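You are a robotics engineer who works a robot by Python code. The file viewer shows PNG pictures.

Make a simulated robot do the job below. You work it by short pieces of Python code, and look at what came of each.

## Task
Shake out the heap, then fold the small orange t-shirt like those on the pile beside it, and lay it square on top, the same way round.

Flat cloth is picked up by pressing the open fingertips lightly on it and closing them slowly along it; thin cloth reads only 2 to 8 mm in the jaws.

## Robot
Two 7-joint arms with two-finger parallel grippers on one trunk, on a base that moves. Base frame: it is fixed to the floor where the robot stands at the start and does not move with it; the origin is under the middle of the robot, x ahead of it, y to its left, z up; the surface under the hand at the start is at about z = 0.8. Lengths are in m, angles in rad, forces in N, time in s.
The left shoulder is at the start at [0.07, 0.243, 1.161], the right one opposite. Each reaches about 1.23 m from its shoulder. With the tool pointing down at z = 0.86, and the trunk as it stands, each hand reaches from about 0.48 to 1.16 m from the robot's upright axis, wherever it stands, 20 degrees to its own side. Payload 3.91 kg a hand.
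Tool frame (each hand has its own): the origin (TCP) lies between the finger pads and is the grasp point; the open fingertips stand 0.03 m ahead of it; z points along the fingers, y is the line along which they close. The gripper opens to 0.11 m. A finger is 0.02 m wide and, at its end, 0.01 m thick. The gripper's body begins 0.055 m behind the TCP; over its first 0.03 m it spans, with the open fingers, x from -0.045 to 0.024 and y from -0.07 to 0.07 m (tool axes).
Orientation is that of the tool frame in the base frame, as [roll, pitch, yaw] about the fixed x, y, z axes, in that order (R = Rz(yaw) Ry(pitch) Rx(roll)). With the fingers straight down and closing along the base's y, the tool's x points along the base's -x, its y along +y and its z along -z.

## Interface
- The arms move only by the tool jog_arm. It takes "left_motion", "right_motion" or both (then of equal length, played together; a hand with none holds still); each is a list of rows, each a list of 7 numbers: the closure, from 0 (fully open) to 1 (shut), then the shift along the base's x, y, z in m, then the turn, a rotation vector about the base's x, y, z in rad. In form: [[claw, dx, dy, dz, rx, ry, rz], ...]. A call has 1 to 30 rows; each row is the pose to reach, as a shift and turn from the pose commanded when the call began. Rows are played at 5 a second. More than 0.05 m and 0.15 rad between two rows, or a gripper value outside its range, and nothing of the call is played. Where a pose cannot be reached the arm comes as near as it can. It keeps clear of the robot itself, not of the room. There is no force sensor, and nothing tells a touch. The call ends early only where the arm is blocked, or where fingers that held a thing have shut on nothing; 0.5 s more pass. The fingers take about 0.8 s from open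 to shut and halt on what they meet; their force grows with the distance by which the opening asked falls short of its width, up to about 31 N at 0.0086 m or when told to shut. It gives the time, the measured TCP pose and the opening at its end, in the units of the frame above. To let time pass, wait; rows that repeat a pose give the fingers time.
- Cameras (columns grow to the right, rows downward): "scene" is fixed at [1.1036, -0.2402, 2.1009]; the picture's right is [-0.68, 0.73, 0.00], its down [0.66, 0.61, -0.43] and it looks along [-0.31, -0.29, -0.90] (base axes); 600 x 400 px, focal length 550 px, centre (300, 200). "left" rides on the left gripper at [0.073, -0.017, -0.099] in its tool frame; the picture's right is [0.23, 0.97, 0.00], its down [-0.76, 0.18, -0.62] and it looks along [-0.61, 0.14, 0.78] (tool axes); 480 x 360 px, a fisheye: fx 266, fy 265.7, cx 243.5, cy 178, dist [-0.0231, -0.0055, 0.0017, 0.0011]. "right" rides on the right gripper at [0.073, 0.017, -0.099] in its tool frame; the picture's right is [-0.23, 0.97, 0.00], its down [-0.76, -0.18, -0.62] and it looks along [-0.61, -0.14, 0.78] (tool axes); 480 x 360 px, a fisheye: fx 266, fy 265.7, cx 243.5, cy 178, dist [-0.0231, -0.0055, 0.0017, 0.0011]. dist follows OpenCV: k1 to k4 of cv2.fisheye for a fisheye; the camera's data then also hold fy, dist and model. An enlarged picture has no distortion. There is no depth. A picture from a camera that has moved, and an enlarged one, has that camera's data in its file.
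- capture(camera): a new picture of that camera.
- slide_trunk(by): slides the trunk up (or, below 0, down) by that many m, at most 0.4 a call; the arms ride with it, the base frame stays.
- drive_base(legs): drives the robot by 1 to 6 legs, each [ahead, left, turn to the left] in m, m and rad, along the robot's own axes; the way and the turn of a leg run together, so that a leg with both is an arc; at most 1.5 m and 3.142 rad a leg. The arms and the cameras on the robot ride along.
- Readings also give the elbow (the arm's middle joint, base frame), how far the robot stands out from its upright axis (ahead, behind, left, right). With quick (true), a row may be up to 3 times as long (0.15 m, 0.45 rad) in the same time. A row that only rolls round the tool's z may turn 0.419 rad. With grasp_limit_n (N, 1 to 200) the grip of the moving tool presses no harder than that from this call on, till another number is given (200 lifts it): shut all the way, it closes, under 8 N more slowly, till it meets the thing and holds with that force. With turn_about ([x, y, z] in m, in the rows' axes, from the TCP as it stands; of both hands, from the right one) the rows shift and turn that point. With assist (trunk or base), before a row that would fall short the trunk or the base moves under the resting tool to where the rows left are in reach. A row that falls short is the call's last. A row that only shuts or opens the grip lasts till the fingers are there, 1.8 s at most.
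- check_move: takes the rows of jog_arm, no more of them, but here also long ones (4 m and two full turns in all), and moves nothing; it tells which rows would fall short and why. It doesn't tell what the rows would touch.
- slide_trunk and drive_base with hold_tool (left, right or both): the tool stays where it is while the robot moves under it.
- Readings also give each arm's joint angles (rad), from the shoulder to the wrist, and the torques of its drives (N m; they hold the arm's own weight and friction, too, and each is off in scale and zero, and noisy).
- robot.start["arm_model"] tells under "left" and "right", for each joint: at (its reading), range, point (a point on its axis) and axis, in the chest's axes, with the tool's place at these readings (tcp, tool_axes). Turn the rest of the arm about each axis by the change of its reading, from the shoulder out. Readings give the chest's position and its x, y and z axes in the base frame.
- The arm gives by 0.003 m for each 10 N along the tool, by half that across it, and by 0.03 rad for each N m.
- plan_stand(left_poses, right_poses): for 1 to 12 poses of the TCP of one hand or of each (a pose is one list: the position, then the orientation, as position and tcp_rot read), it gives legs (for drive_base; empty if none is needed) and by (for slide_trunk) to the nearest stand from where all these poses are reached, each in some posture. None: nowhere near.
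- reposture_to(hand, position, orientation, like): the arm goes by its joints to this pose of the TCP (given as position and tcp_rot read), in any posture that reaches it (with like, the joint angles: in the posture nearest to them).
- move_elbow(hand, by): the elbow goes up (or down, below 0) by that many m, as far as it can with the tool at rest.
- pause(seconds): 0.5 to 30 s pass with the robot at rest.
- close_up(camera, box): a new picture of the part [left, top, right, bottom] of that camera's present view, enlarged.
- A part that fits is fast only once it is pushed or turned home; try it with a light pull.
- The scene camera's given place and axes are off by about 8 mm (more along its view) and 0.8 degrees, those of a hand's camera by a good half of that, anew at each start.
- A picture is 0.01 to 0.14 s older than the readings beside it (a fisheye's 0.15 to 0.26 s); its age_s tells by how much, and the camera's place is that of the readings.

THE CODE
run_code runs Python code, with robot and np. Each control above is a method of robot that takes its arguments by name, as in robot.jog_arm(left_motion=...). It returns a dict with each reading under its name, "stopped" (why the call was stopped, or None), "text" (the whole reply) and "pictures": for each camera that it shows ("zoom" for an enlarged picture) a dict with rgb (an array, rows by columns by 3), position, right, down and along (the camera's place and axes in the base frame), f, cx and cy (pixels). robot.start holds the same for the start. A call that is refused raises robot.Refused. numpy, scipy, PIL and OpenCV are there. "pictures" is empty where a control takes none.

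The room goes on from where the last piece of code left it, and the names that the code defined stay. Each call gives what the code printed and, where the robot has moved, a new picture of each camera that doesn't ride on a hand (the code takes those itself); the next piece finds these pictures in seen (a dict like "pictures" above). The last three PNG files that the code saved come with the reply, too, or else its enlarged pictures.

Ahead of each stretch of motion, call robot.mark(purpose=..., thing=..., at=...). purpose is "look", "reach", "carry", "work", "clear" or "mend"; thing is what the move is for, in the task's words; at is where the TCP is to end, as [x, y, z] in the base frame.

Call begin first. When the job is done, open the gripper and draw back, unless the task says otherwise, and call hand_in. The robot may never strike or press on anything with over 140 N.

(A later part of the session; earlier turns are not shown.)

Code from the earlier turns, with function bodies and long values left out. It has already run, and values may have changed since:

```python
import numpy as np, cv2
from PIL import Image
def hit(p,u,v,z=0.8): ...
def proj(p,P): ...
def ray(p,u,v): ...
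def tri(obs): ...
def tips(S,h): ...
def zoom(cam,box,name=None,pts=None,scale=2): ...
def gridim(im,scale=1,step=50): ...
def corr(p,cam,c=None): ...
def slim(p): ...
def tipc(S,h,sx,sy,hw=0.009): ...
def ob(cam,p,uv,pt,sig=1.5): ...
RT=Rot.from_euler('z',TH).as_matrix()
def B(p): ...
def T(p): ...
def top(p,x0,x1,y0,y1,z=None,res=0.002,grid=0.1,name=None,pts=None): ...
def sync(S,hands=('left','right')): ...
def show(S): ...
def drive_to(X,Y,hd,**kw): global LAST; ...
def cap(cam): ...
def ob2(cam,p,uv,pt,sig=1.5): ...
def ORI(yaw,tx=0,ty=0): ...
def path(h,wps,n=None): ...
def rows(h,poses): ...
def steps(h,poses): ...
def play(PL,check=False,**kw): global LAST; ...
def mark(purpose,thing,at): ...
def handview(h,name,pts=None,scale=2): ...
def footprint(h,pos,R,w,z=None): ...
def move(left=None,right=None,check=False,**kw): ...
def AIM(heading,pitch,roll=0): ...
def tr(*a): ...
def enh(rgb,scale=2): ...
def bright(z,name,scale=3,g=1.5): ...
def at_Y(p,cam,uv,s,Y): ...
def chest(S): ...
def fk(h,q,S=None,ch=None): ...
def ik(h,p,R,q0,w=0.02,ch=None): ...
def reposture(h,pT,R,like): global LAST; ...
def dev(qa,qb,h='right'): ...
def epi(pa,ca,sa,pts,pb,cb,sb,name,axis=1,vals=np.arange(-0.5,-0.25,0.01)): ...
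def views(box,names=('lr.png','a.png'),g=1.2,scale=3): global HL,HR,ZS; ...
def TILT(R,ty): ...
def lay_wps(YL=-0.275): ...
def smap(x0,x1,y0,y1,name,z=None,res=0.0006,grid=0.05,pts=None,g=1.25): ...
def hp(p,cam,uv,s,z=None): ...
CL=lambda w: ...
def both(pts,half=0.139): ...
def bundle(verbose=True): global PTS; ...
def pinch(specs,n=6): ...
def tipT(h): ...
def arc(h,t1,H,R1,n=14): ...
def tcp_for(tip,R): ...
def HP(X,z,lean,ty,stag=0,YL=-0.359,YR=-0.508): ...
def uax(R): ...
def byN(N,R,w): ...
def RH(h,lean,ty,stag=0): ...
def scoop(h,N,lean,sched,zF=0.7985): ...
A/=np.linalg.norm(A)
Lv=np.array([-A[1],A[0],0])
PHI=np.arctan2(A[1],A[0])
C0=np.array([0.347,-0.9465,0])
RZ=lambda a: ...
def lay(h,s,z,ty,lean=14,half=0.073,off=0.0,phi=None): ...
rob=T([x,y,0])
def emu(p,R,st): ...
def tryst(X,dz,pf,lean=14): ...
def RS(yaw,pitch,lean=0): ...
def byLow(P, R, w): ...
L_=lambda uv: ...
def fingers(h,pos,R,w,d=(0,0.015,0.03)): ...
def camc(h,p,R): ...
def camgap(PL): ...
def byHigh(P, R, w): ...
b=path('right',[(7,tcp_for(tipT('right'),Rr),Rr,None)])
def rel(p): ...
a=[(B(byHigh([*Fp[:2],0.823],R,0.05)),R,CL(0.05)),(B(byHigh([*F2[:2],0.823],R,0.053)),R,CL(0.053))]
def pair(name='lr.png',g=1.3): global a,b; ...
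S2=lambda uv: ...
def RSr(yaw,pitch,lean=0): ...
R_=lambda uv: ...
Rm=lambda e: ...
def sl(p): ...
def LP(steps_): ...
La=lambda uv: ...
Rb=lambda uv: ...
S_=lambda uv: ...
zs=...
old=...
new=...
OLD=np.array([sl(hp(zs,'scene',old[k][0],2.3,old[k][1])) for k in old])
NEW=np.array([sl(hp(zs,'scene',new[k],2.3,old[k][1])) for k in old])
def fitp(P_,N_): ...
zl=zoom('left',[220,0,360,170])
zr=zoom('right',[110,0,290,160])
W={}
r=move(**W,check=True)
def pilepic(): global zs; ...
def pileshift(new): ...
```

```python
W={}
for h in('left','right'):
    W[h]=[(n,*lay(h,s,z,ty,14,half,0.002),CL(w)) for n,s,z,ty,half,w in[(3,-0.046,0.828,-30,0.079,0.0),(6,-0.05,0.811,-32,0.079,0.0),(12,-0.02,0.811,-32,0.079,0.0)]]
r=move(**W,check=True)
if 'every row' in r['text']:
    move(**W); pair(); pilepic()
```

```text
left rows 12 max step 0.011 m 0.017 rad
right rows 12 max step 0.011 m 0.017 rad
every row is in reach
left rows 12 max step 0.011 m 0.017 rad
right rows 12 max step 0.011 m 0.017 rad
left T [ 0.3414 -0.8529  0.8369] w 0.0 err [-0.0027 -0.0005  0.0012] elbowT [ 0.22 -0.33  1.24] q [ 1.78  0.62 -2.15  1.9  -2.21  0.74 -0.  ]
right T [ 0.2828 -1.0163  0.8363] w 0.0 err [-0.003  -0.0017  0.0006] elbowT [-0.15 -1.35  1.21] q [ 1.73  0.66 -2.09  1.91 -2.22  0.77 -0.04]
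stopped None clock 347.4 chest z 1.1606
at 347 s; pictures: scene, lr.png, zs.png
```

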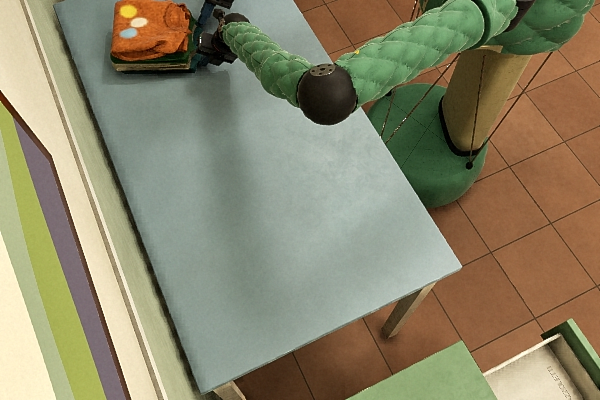

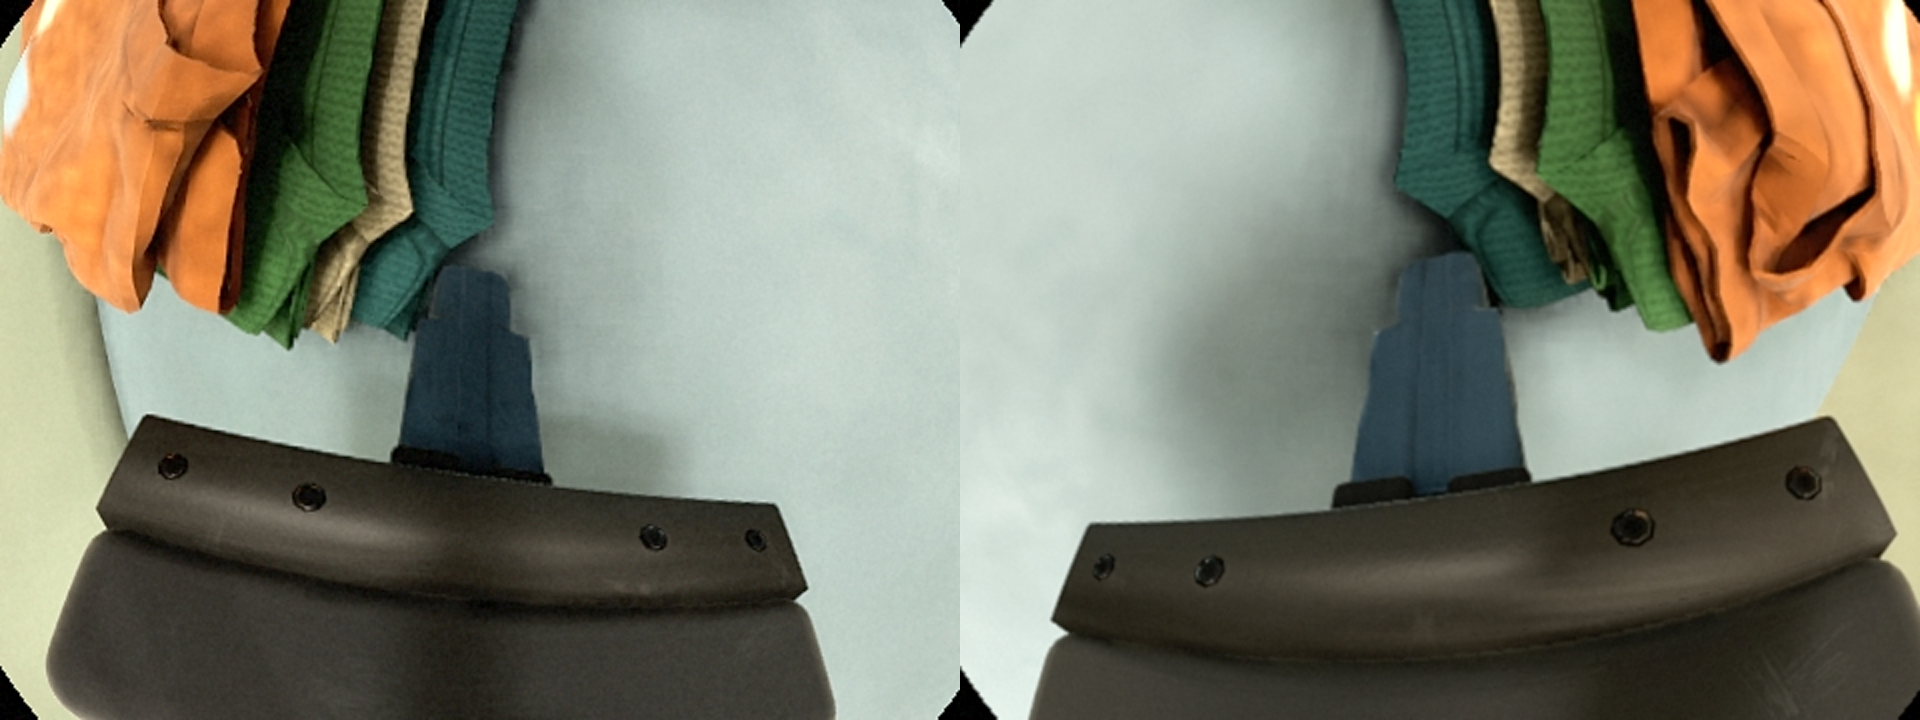

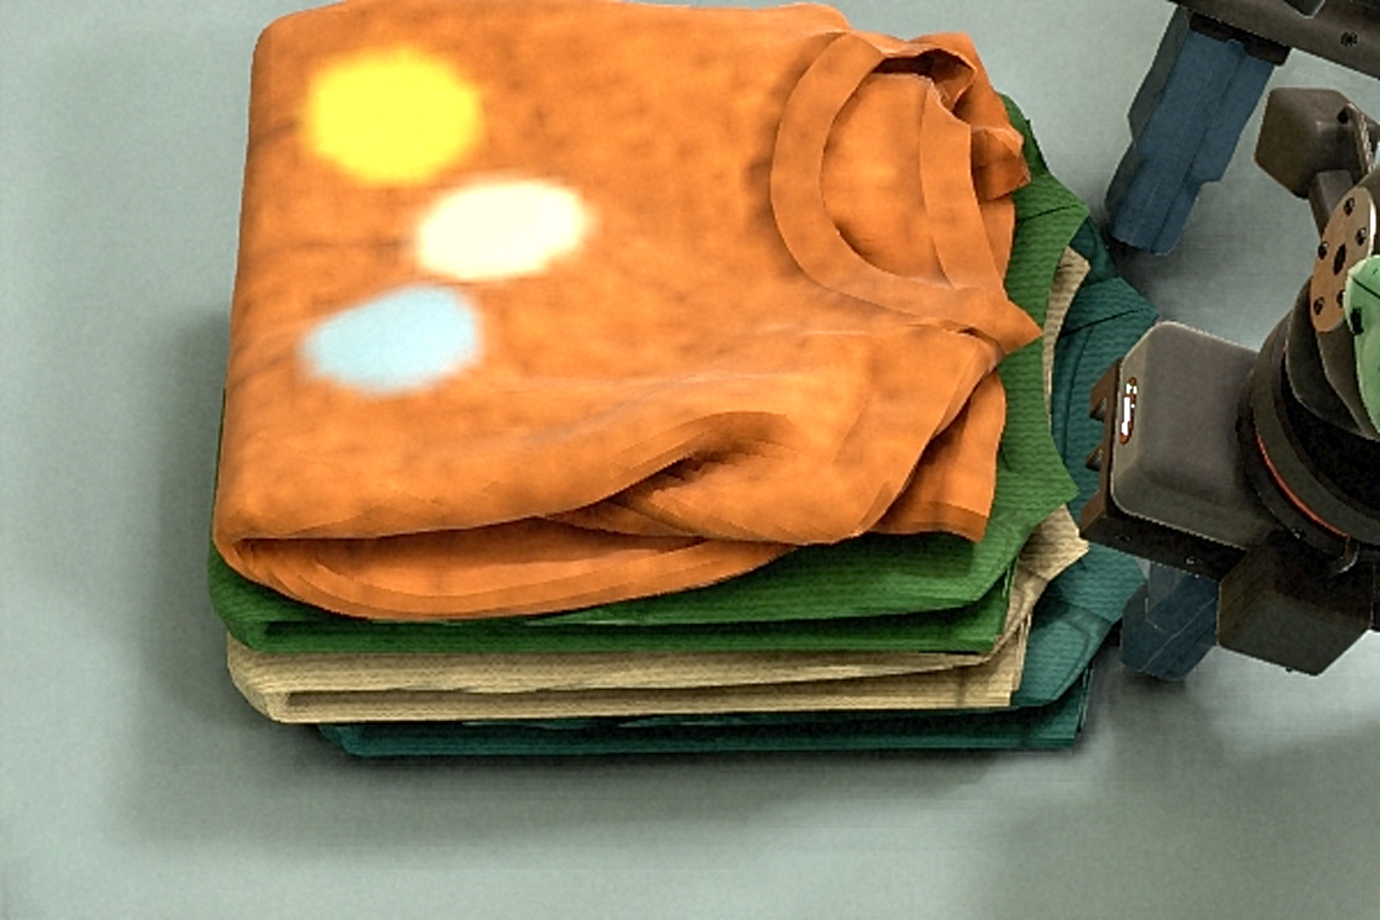

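```python
pileshift({'green slot':(266,627),'beige slot':(290,698),'teal hem':(1077,746),'beige hem':(1009,705),'green hem':(1003,647),'beige tipL':(1089,548),'green tipR':(1089,211),'teal far':(348,756),'teal tipR':(1158,315)})
W={}
for h in('left','right'):
    d_=0.0005 if h=='left' else 0.0025
    W[h]=[(n,*lay(h,s+d_,z,ty,14,half,0.002),CL(w)) for n,s,z,ty,half,w in[(3,-0.0115,0.811,-32,0.079,0.0),(4,-0.0115,0.811,-32,0.079,0.0),(7,-0.04,0.825,-30,0.079,0.0),(12,-0.035,0.915,-20,0.079,0.015),(16,0.02,0.965,-12,0.079,0.03)]]
r=move(**W,check=True)
if 'every row' in r['text']:
    move(**W); pair(g=1.15); pilepic()
```

```text
green slot [-0.006  -0.0083]
beige slot [-0.0059 -0.008 ]
teal hem [-0.019  -0.0003]
beige hem [-0.004  -0.0021]
green hem [-0.0071 -0.0021]
beige tipL [-0.0061 -0.0006]
green tipR [-0.0108  0.0007]
teal far [-0.018   0.0003]
teal tipR [-0.0185 -0.0001]
left rows 16 max step 0.026 m 0.046 rad
right rows 16 max step 0.026 m 0.046 rad
every row is in reach
left rows 16 max step 0.026 m 0.046 rad
right rows 16 max step 0.026 m 0.046 rad
left T [ 0.389  -0.8703  0.9937] w 0.0301 err [-0.0022 -0.0011  0.0002] elbowT [ 0.21 -0.35  1.31] q [ 1.93  0.58 -2.03  1.68 -1.34  0.98 -0.59]
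right T [ 0.3317 -1.0337  0.9929] w 0.0301 err [-0.0027 -0.0015 -0.0006] elbowT [-0.14 -1.33  1.29] q [ 1.89  0.62 -1.97  1.69 -1.39  1.01 -0.57]
stopped None clock 351.1 chest z 1.1603
at 351 s; pictures: scene, lr.png, zs.png
```

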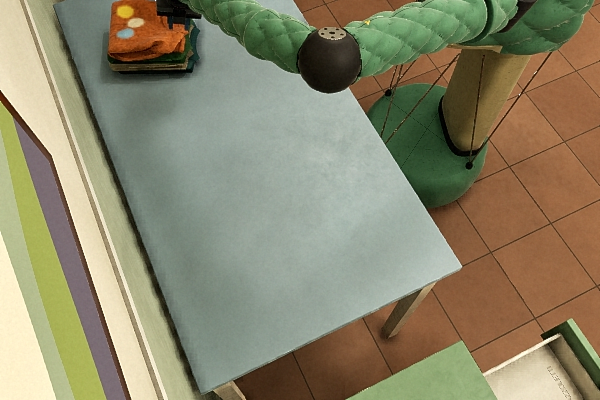

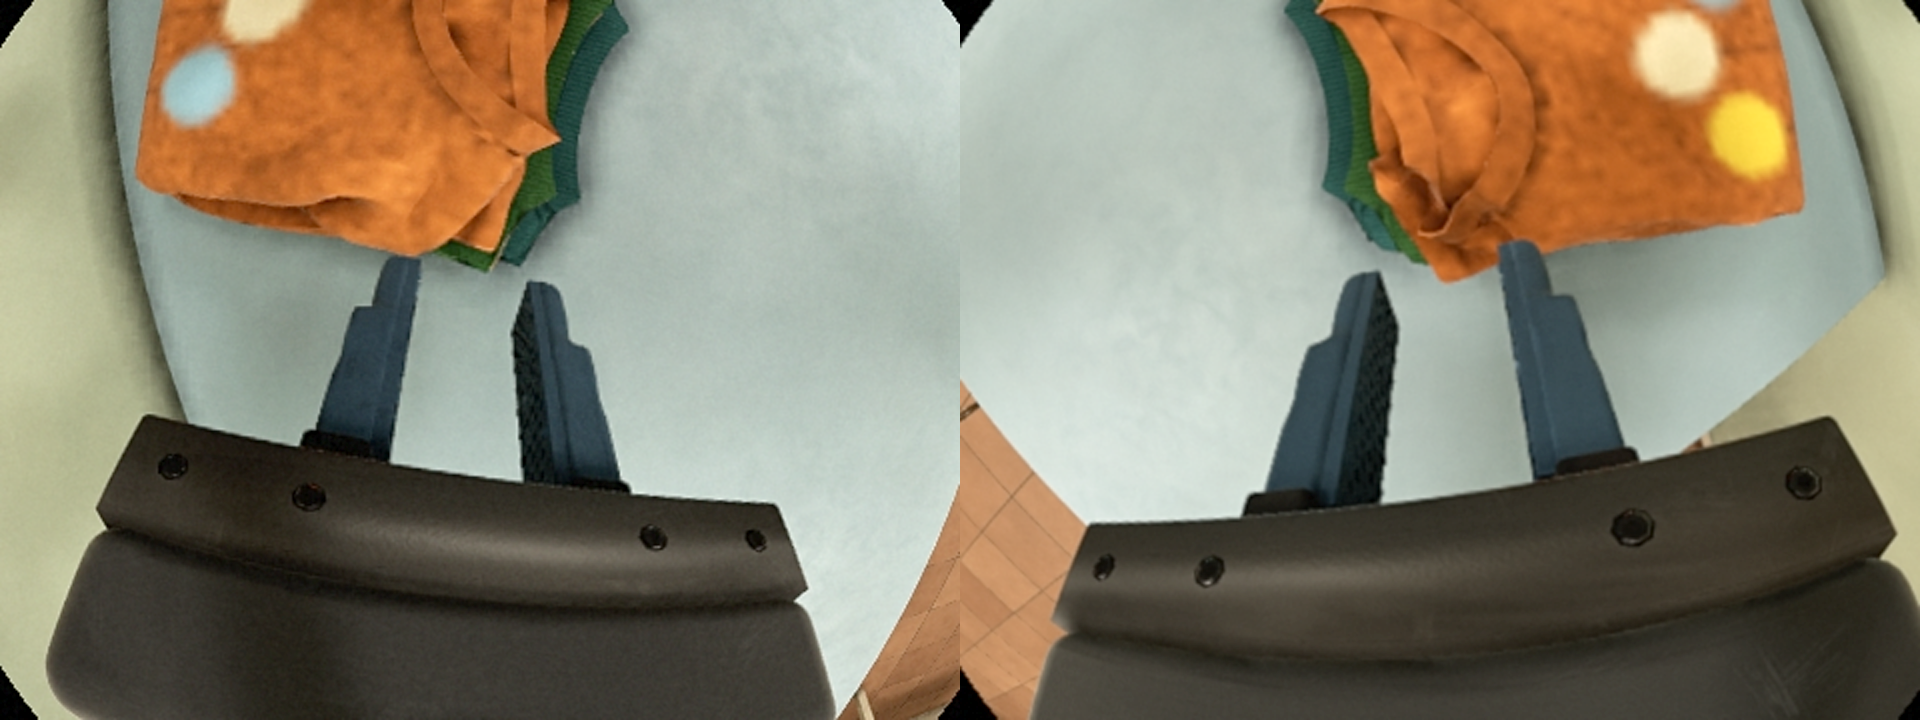

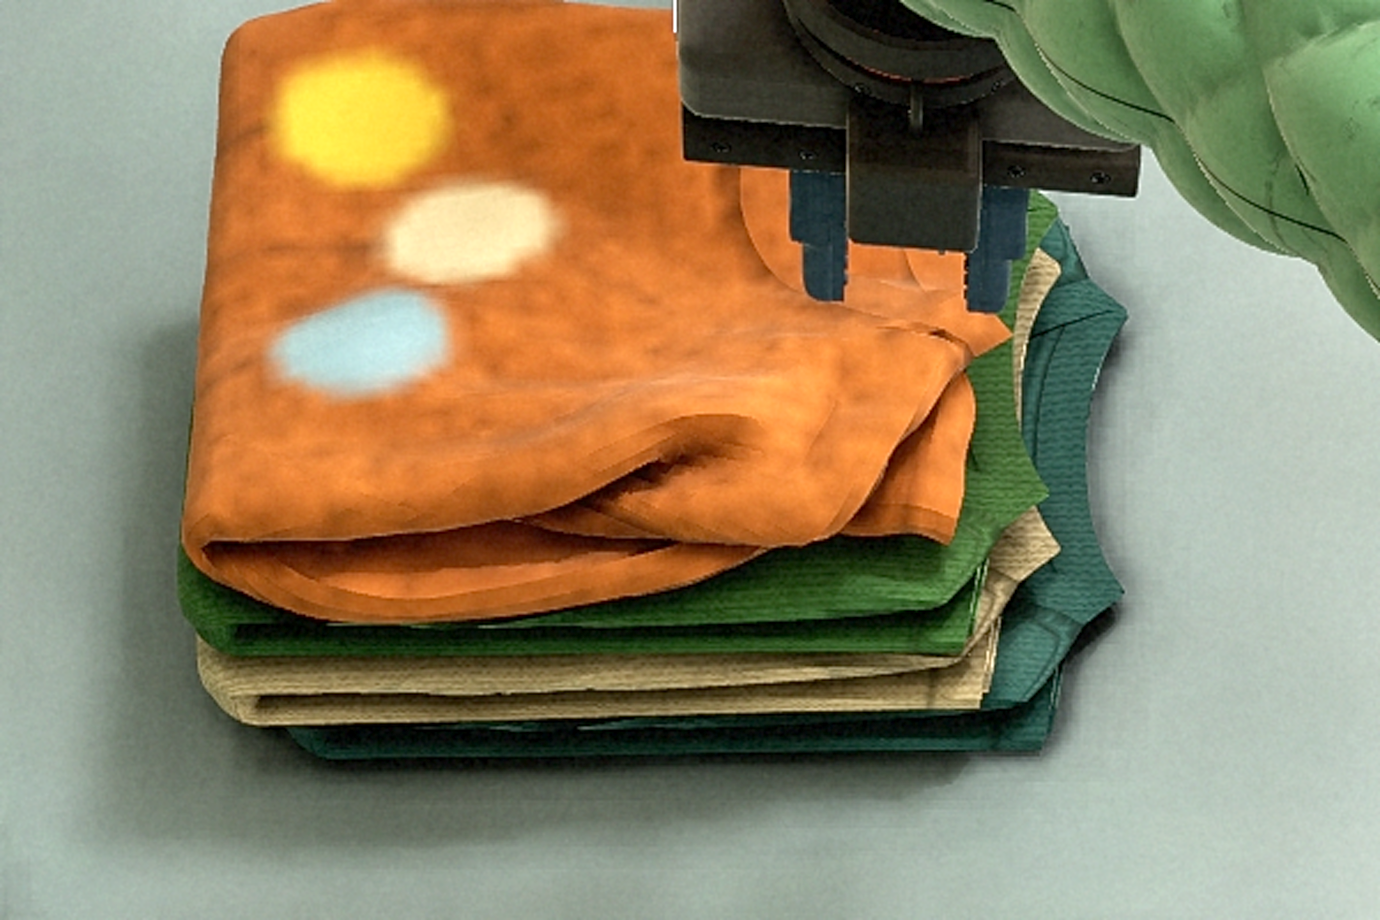

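```python
pileshift({'green slot':(235,631),'beige slot':(259,702),'teal hem':(1044,749),'beige hem':(981,708),'green hem':(972,648),'beige tipL':(1061,550),'green tipL':(1048,494),'green tipR':(1059,212),'teal far':(315,757),'teal tipR':(1128,317)})
La=lambda uv:(a,'left',2,uv); Rb=lambda uv:(b,'right',2,uv); S_=lambda uv:(zs,'scene',2.3,uv)
for nm,obs in [('yellow',[Rb((788,137)),S_((362,120))]),('cream',[Rb((718,55)),S_((470,232))]),('blue',[La((198,87)),S_((360,343))]),('foldL',[La((140,182)),S_((185,545))]),('foldR',[Rb((843,208)),S_((232,30))]),('collar tip L',[La((562,140)),S_((1012,338)),Rb((354,10))]),('shoulder L',[La((420,257)),S_((808,545))]),('hem L',[La((491,251)),S_((949,544))]),('pleat',[La((345,198)),S_((710,416))])]:
    p,e=tr(*obs); print(nm,sl(p),e)
print('hem R',sl(hp(b,'right',(486,282),2,0.868)),'collar tip R',sl(hp(b,'right',(458,232),2,0.885)),'sh R',sl(hp(b,'right',(590,250),2,0.89)))
def ptop(p_,cam,z,res=0.0005):
    ss=np.arange(0.28,-0.04,-res); ll=np.arange(0.15,-0.15,-res); S2_,L2_=np.meshgrid(ss,ll,indexing='ij')
    P_=C0+S2_[...,None]*A+L2_[...,None]*Lv+np.array([0,0,z]); uv=proj(corr(p_,cam),B(P_)).astype(np.float32)
    im=cv2.remap(p_['rgb'],uv[...,0],uv[...,1],cv2.INTER_CUBIC); im=(255*np.clip(im/255*1.25,0,1)**0.85).astype(np.uint8)
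    px=lambda s,l:(int((0.15-l)/res),int((0.28-s)/res))
    cv2.polylines(im,[np.array([px(0.239,0.088),px(0.236,-0.103),px(0.024,-0.098),px(0.0,-0.049),px(0.003,0.052),px(0.028,0.098)])],True,(255,0,255),1)
    return im
Image.fromarray(np.hstack([ptop(a,'left',0.888),ptop(b,'right',0.888),ptop(zs,'scene',0.888)])).save('t.png')
```

```text
green slot [ 0.0026 -0.0077]
beige slot [ 0.0028 -0.0074]
teal hem [-0.0095 -0.0001]
beige hem [ 0.004  -0.0019]
green hem [ 0.0016 -0.0027]
beige tipL [ 0.002  -0.0006]
green tipL [0.0017 0.0002]
green tipR [-0.002   0.0003]
teal far [-0.0085 -0.0003]
teal tipR [-0.0095 -0.0002]
yellow [ 0.1875 -0.0623  0.893 ] [0.0003 0.0003]
cream [ 0.1563 -0.0204  0.889 ] [0.0007 0.0007]
blue [0.182  0.0261 0.897 ] [0.002 0.002]
foldL [0.2321 0.0815 0.883 ] [0.0025 0.0025]
foldR [ 0.2272 -0.1043  0.89  ] [0.0003 0.0003]
collar tip L [0.0051 0.0269 0.882 ] [0.0009 0.0011 0.0008]
shoulder L [0.0594 0.0944 0.88  ] [0.0043 0.0043]
hem L [0.0251 0.0862 0.867 ] [0.0014 0.0014]
pleat [0.0857 0.0688 0.906 ] [0.0004 0.0004]
hem R [ 0.0304 -0.1053  0.868 ] collar tip R [ 0.0225 -0.0768  0.885 ] sh R [ 0.0746 -0.097   0.89  ]
at 351 s; pictures: t.png
```

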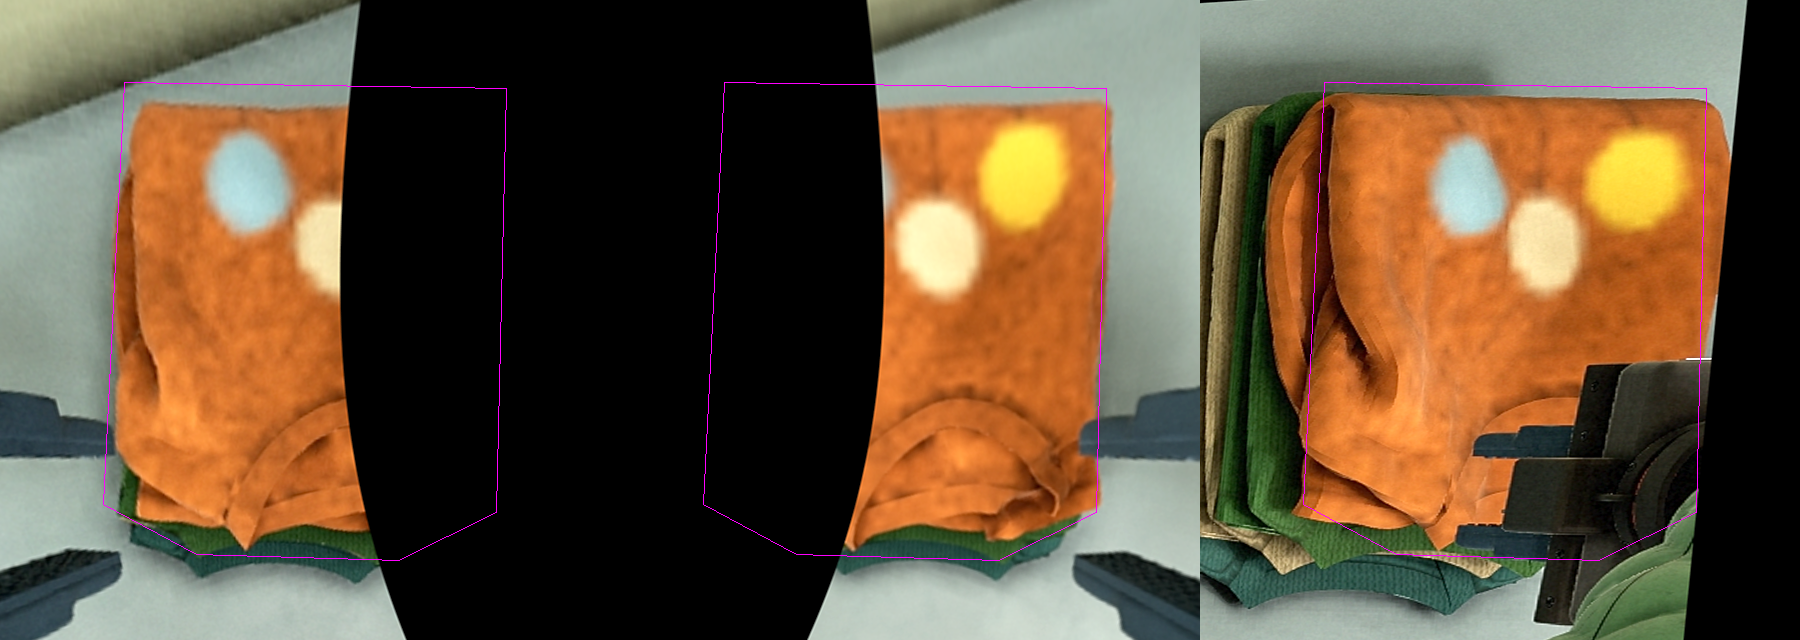

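```python
zl=zoom('left',[140,20,300,145]); bright(zl,'zl.png',2,1.25)
z3=zoom('scene',[145,22,199,58]); bright(z3,'z3.png',2,1.3)
zr=zoom('right',[170,20,320,150]); bright(zr,'zr.png',2,1.25)
```

```text
at 351 s; pictures: zl.png, z3.png, zr.png
```

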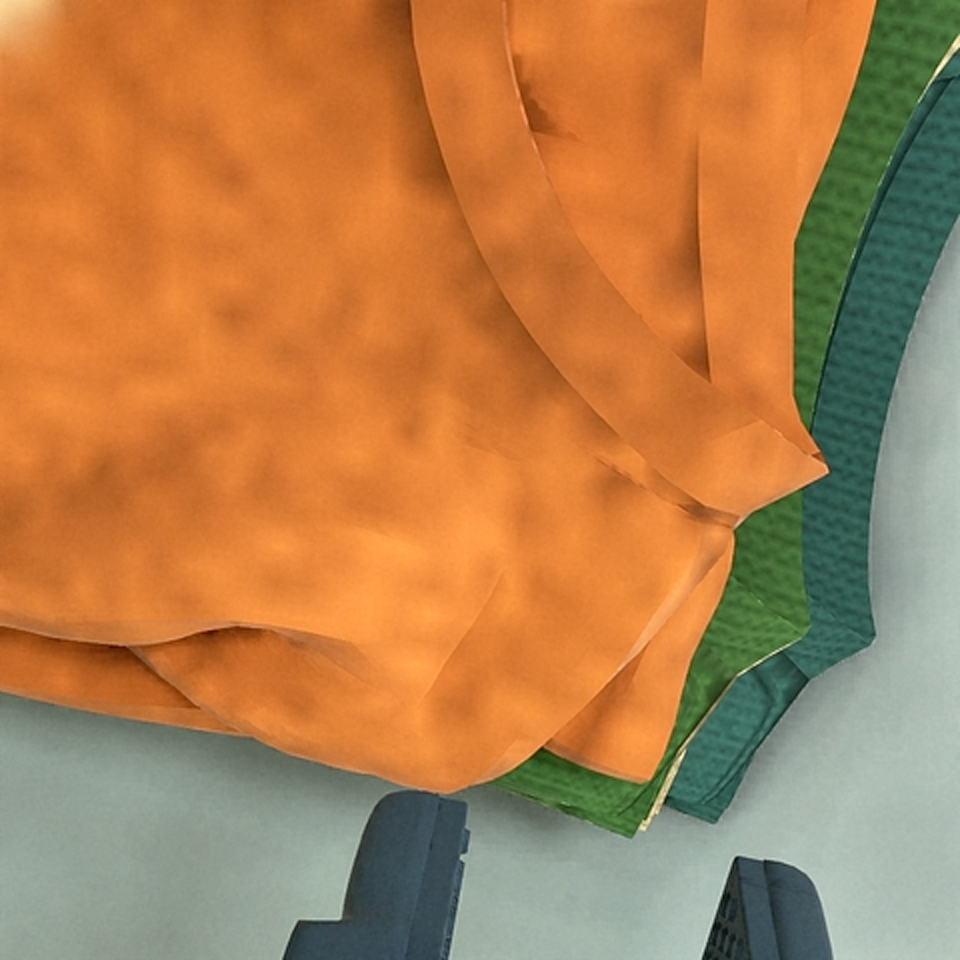

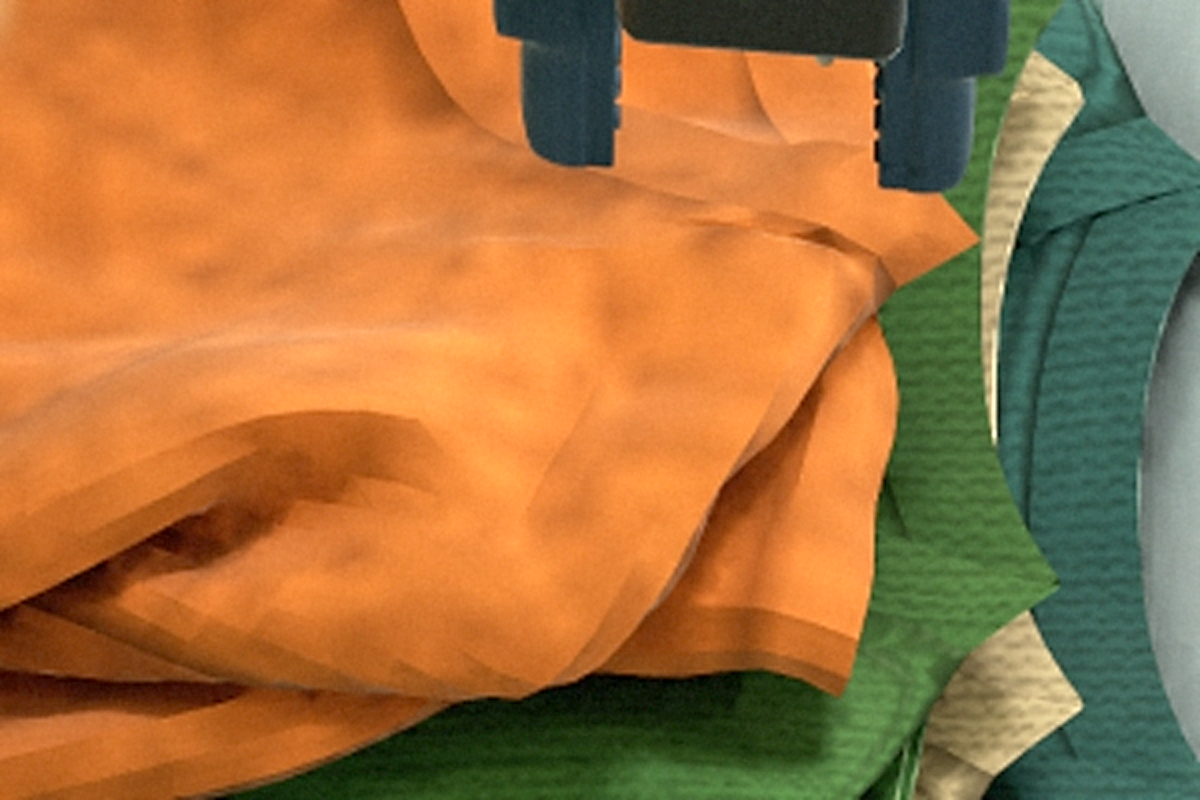

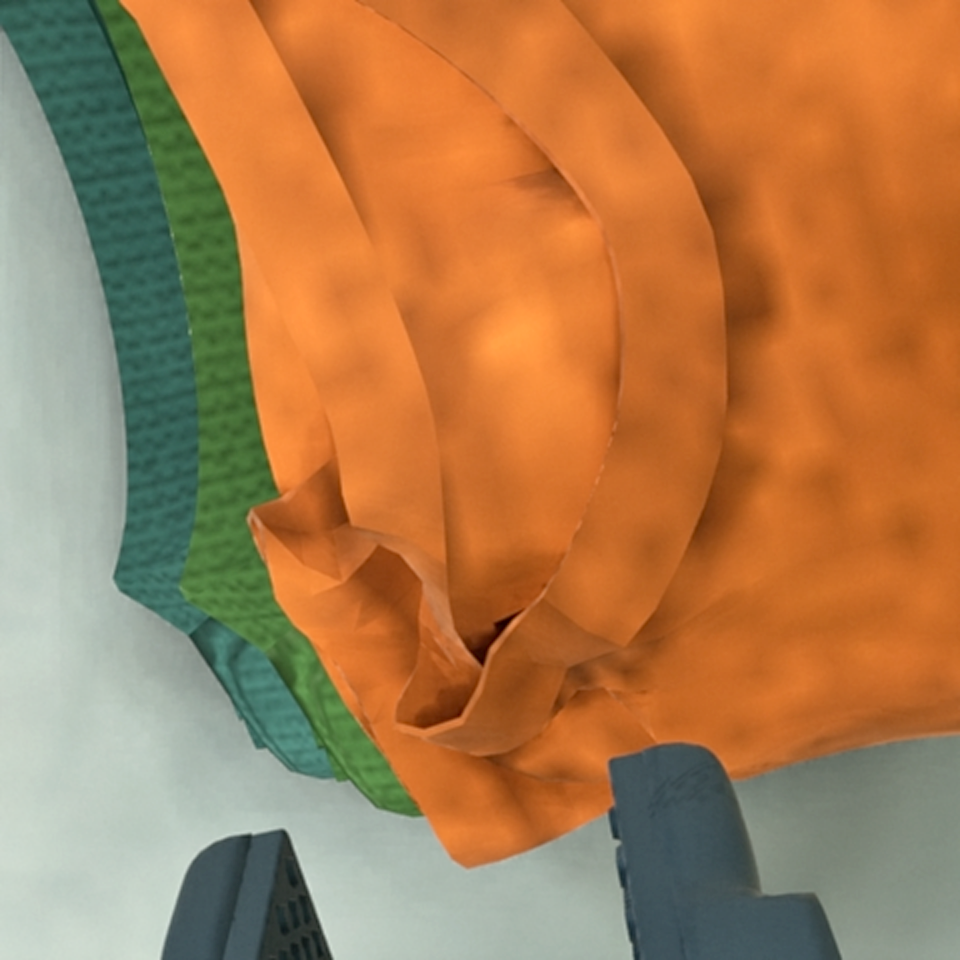

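```python
Lz=lambda uv:(zl,'left',2,uv); Sz=lambda uv:(z3,'scene',2,uv)
for nm,l,s in [('collar tip',(829,471),(980,240)),('collar base',(738,527),(890,290)),('seam a',(680,600),(815,380)),('seam b',(625,665),(735,475)),('seam c',(545,745),(660,600)),('corner',(445,793),(525,697)),('hem corner',(648,782),(840,695)),('hem mid',(728,560),(897,400)),('ridge end',(420,705),(530,510)),('wedge',(130,647),(15,605))]:
    p,e=tr(Lz(l),Sz(s)); print(nm,sl(p),e)
```

```text
collar tip [0.0048 0.0278 0.884 ] [0.0005 0.0005]
collar base [0.0159 0.0382 0.888 ] [0.0001 0.0001]
seam a [0.0247 0.0521 0.887 ] [0.0017 0.0017]
seam b [0.0329 0.0646 0.884 ] [0.0036 0.0036]
seam c [0.0439 0.0813 0.881 ] [0.003 0.003]
corner [0.0612 0.0951 0.88  ] [0.0033 0.0033]
hem corner [0.0251 0.0862 0.867 ] [0.0021 0.0021]
hem mid [0.018  0.0443 0.874 ] [0.0003 0.0003]
ridge end [0.0614 0.0771 0.895 ] [0.0001 0.0001]
wedge [0.1227 0.0812 0.886 ] [0.0054 0.0054]
at 351 s; pictures: none, as the robot has not moved
```

```python
def PT(s,l,z): return C0+A*s+Lv*l+np.array([0,0,z])
def RP(h,yaw,pitch,lean): return RZ(PHI+np.radians(yaw))@RH(h,lean,-pitch)
Rg=RP('left',-30,20,3); w=0.037
Pn=PT(0.0225,0.0625,0.8805)
W=[(5,byLow(Pn+PT(-0.004,0.002,0.035)-PT(0,0,0),Rg,w),Rg,CL(w)),(9,byLow(Pn,Rg,w),Rg,CL(w))]
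PL={'left':path('left',W)}; print(camgap(PL))
r=play({h:list(v) for h,v in PL.items()},check=True)
if 'every row' in r['text'] and camgap(PL)>0.05:
    mark('reach','orange t-shirt: left shoulder, to smooth it',W[-1][1])
    play(PL)
    zl=zoom('left',[150,40,340,210]); bright(zl,'zl.png',2,1.4); pilepic()
```

```text
0.063
left rows 9 max step 0.013 m 0.143 rad
every row is in reach
left rows 9 max step 0.013 m 0.143 rad
left T [ 0.3942 -0.902   0.9153] w 0.0371 err [-0.0017 -0.0016  0.0003] elbowT [ 0.22 -0.39  1.27] q [ 1.84  0.51 -2.06  1.65 -1.53  0.88 -0.98]
right T [ 0.3319 -1.0345  0.9934] w 0.0301 err [-0.0028 -0.0023 -0.0001] elbowT [-0.14 -1.33  1.29] q [ 1.89  0.62 -1.97  1.69 -1.39  1.01 -0.57]
stopped None clock 353.3 chest z 1.1608
at 353 s; pictures: scene, zl.png, zs.png
```

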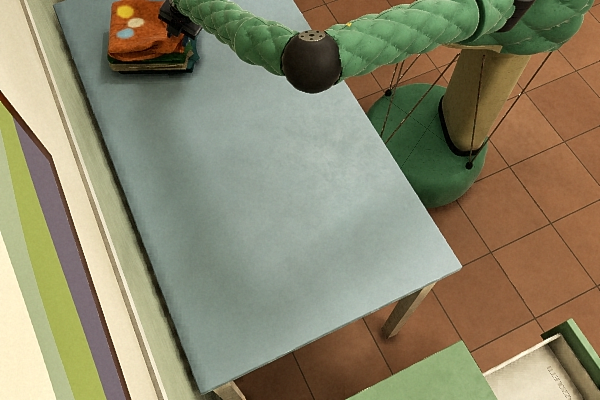

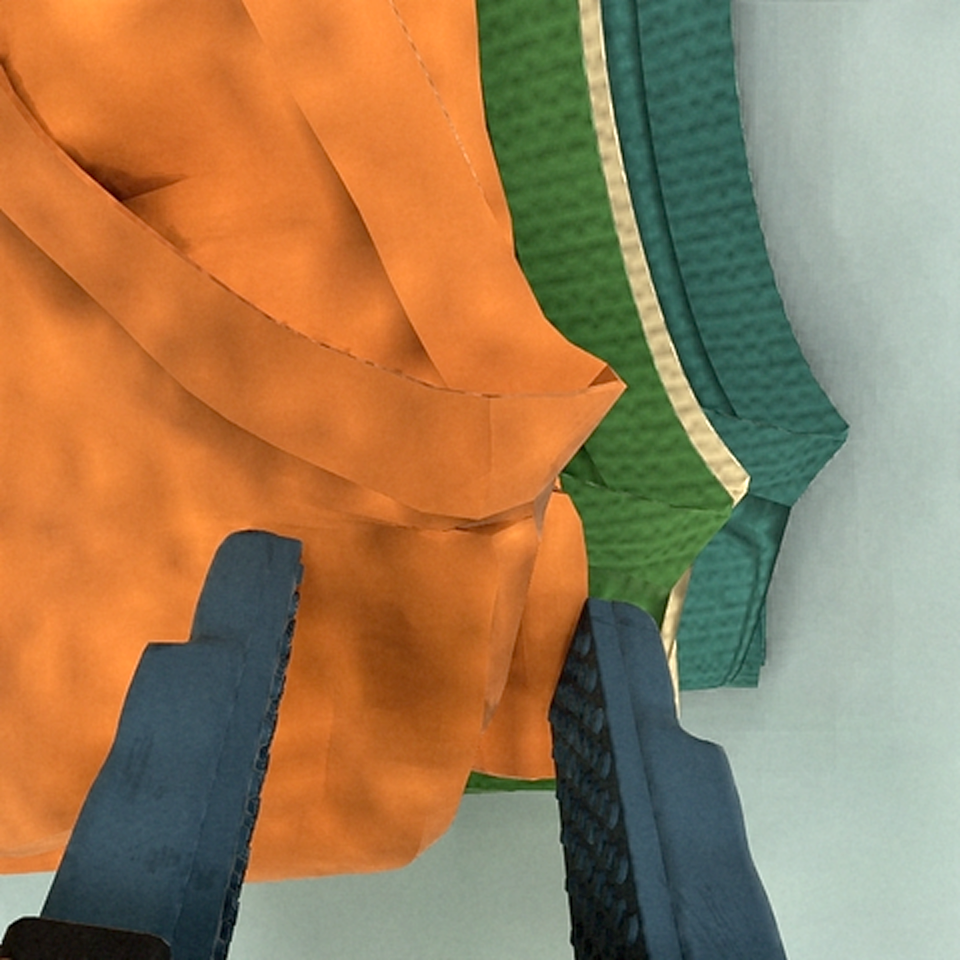

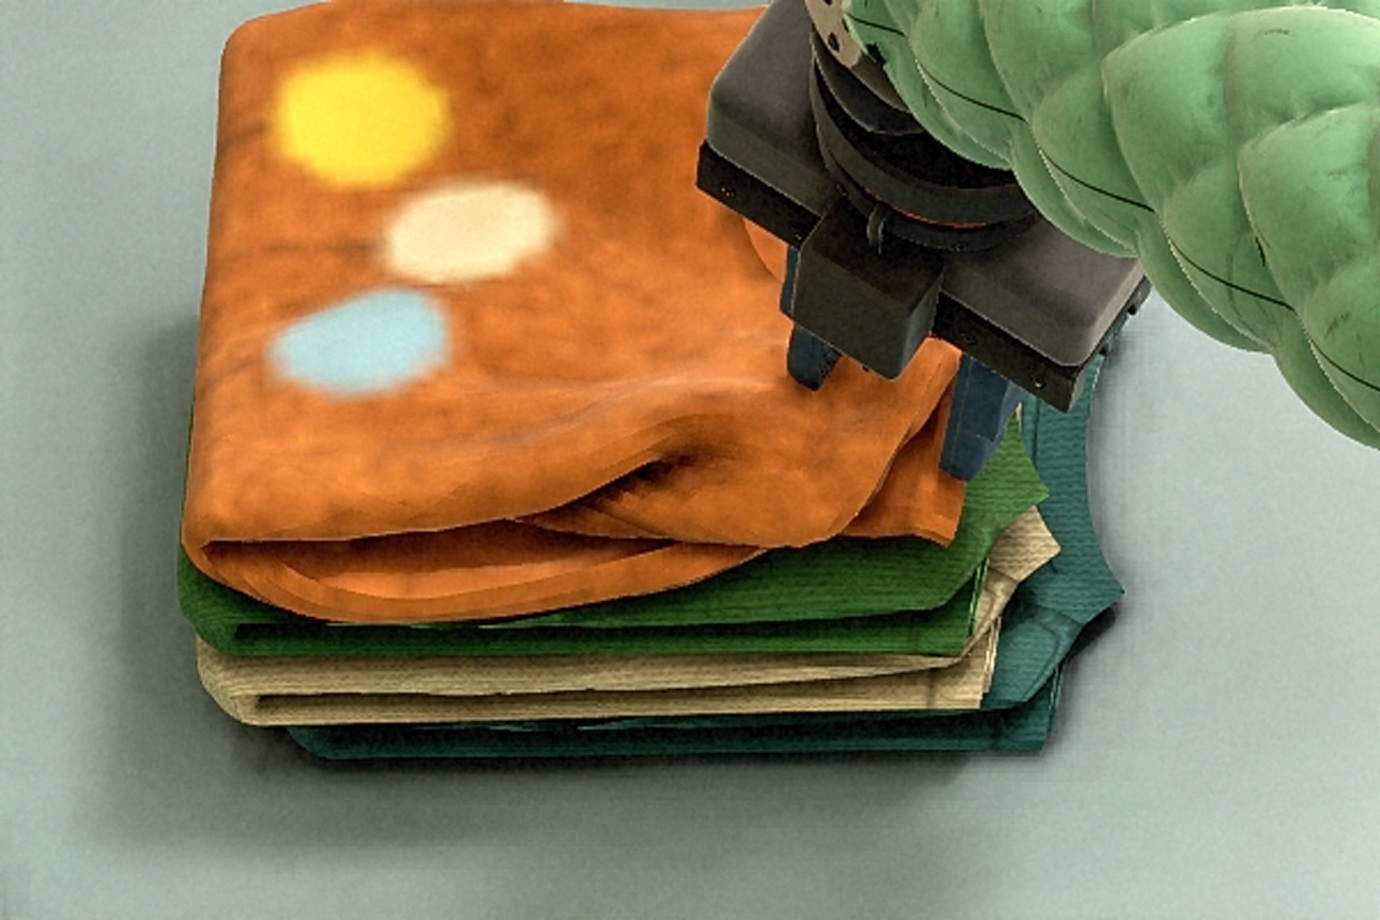

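```python
u=(RT.T@Rg)[:,1]; u=u if u[2]>0 else -u; Pf=Pn+u*w; Pf[:2]+=(PT(-0.002,0.001,0)-PT(0,0,0))[:2]; print(sl(Pf))
a_=[]
for w_,pt,z in [(0.035,14,0.888),(0.031,10,0.884),(0.025,9,0.8825),(0.019,9,0.8815),(0.013,9,0.881),(0.007,9,0.881),(0,9,0.881),(0,9,0.881),(0,9,0.881)]:
    R=RP('left',-30,pt,3); a_.append((B(byHigh([Pf[0],Pf[1],z],R,max(w_,0.005))),R,CL(w_)))
PL={'left':a_}; print(camgap(PL))
play(PL)
zl=zoom('left',[150,40,340,210]); bright(zl,'zl.png',2,1.4); pilepic()
```

```text
[0.0506 0.0461 0.8932]
0.097
left rows 9 max step 0.004 m 0.105 rad
left T [ 0.4051 -0.9166  0.9104] w 0.0022 err [-0.0027 -0.0019  0.0002] elbowT [ 0.23 -0.43  1.27] q [ 1.82  0.43 -2.04  1.51 -1.34  1.06 -1.12]
right T [ 0.332  -1.0349  0.9932] w 0.0301 err [-0.0029 -0.0027 -0.0003] elbowT [-0.14 -1.33  1.29] q [ 1.89  0.62 -1.97  1.69 -1.39  1.01 -0.57]
stopped None clock 355.5 chest z 1.1602
at 356 s; pictures: scene, zl.png, zs.png
```

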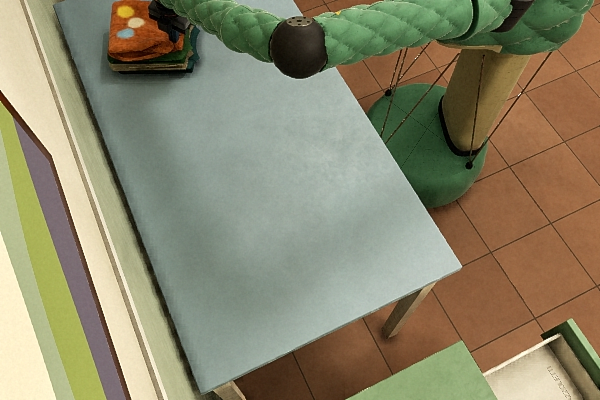

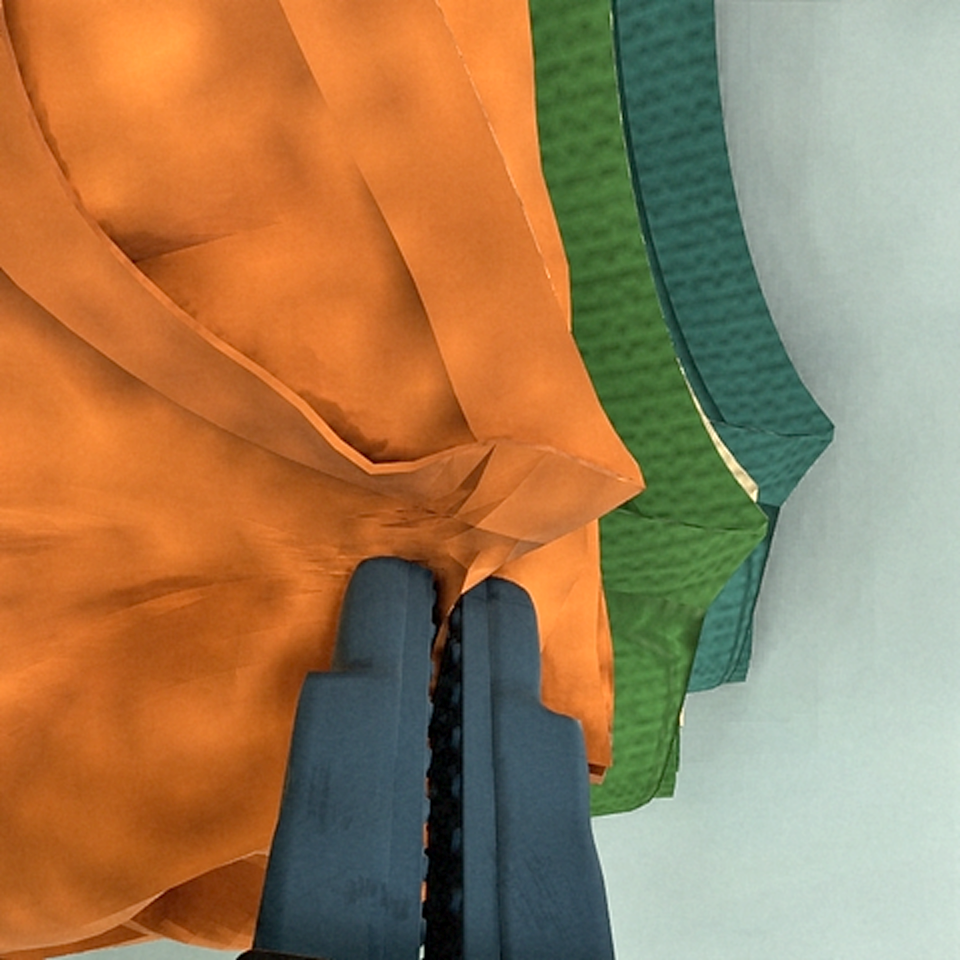

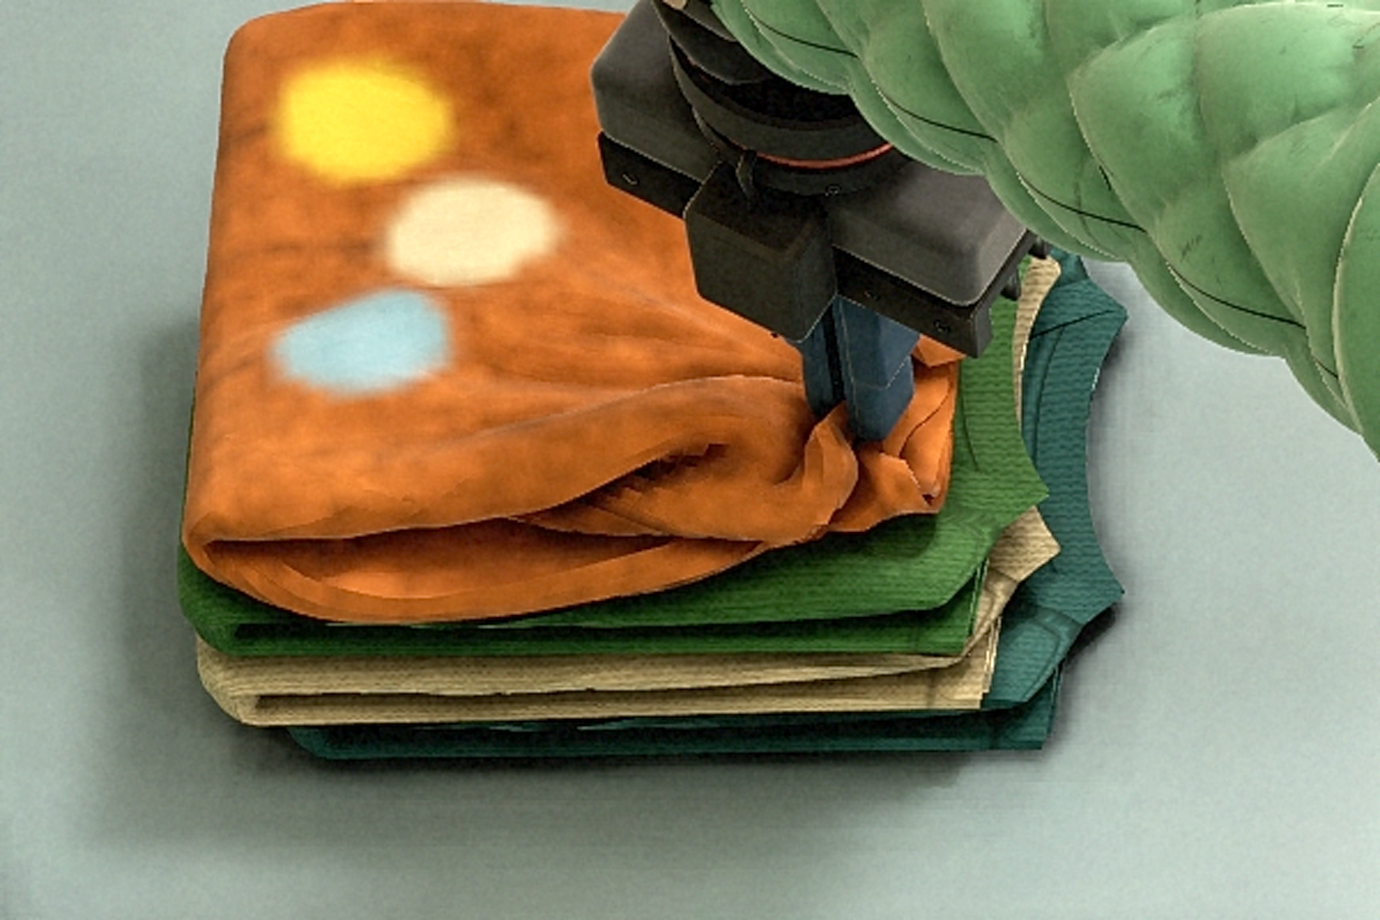

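```python
t0=sl(tipT('left')); print(t0)
W=[(n,tcp_for(PT(t0[0]+ds,t0[1]+dl,z),RP('left',y,p,3)),RP('left',y,p,3),None) for n,ds,dl,z,y,p in[(3,-0.007,0.008,0.8825,-29,12),(6,-0.012,0.018,0.888,-25,18),(9,-0.014,0.026,0.886,-22,24)]]
PL={'left':path('left',W)}; print(camgap(PL))
mark('work','orange t-shirt: smooth the left shoulder',W[-1][1])
play(PL)
a,_=handview('left',None); b,_=handview('right',None); pilepic()
Image.fromarray(np.hstack([ptop(a,'left',0.888),ptop(b,'right',0.888),ptop(zs,'scene',0.888)])).save('t.png')
```

```text
[0.0485 0.0474 0.8806]
0.098
left rows 9 max step 0.005 m 0.048 rad
left T [ 0.3953 -0.8818  0.9135] w 0.0022 err [-0.0018 -0.0013  0.0001] elbowT [ 0.22 -0.37  1.29] q [ 1.88  0.54 -2.12  1.72 -1.65  0.81 -0.75]
right T [ 0.3321 -1.0344  0.9933] w 0.0301 err [-0.0026 -0.0023 -0.0002] elbowT [-0.14 -1.33  1.29] q [ 1.89  0.62 -1.97  1.69 -1.39  1.01 -0.58]
stopped None clock 357.6 chest z 1.1601
at 358 s; pictures: scene, zs.png, t.png
```

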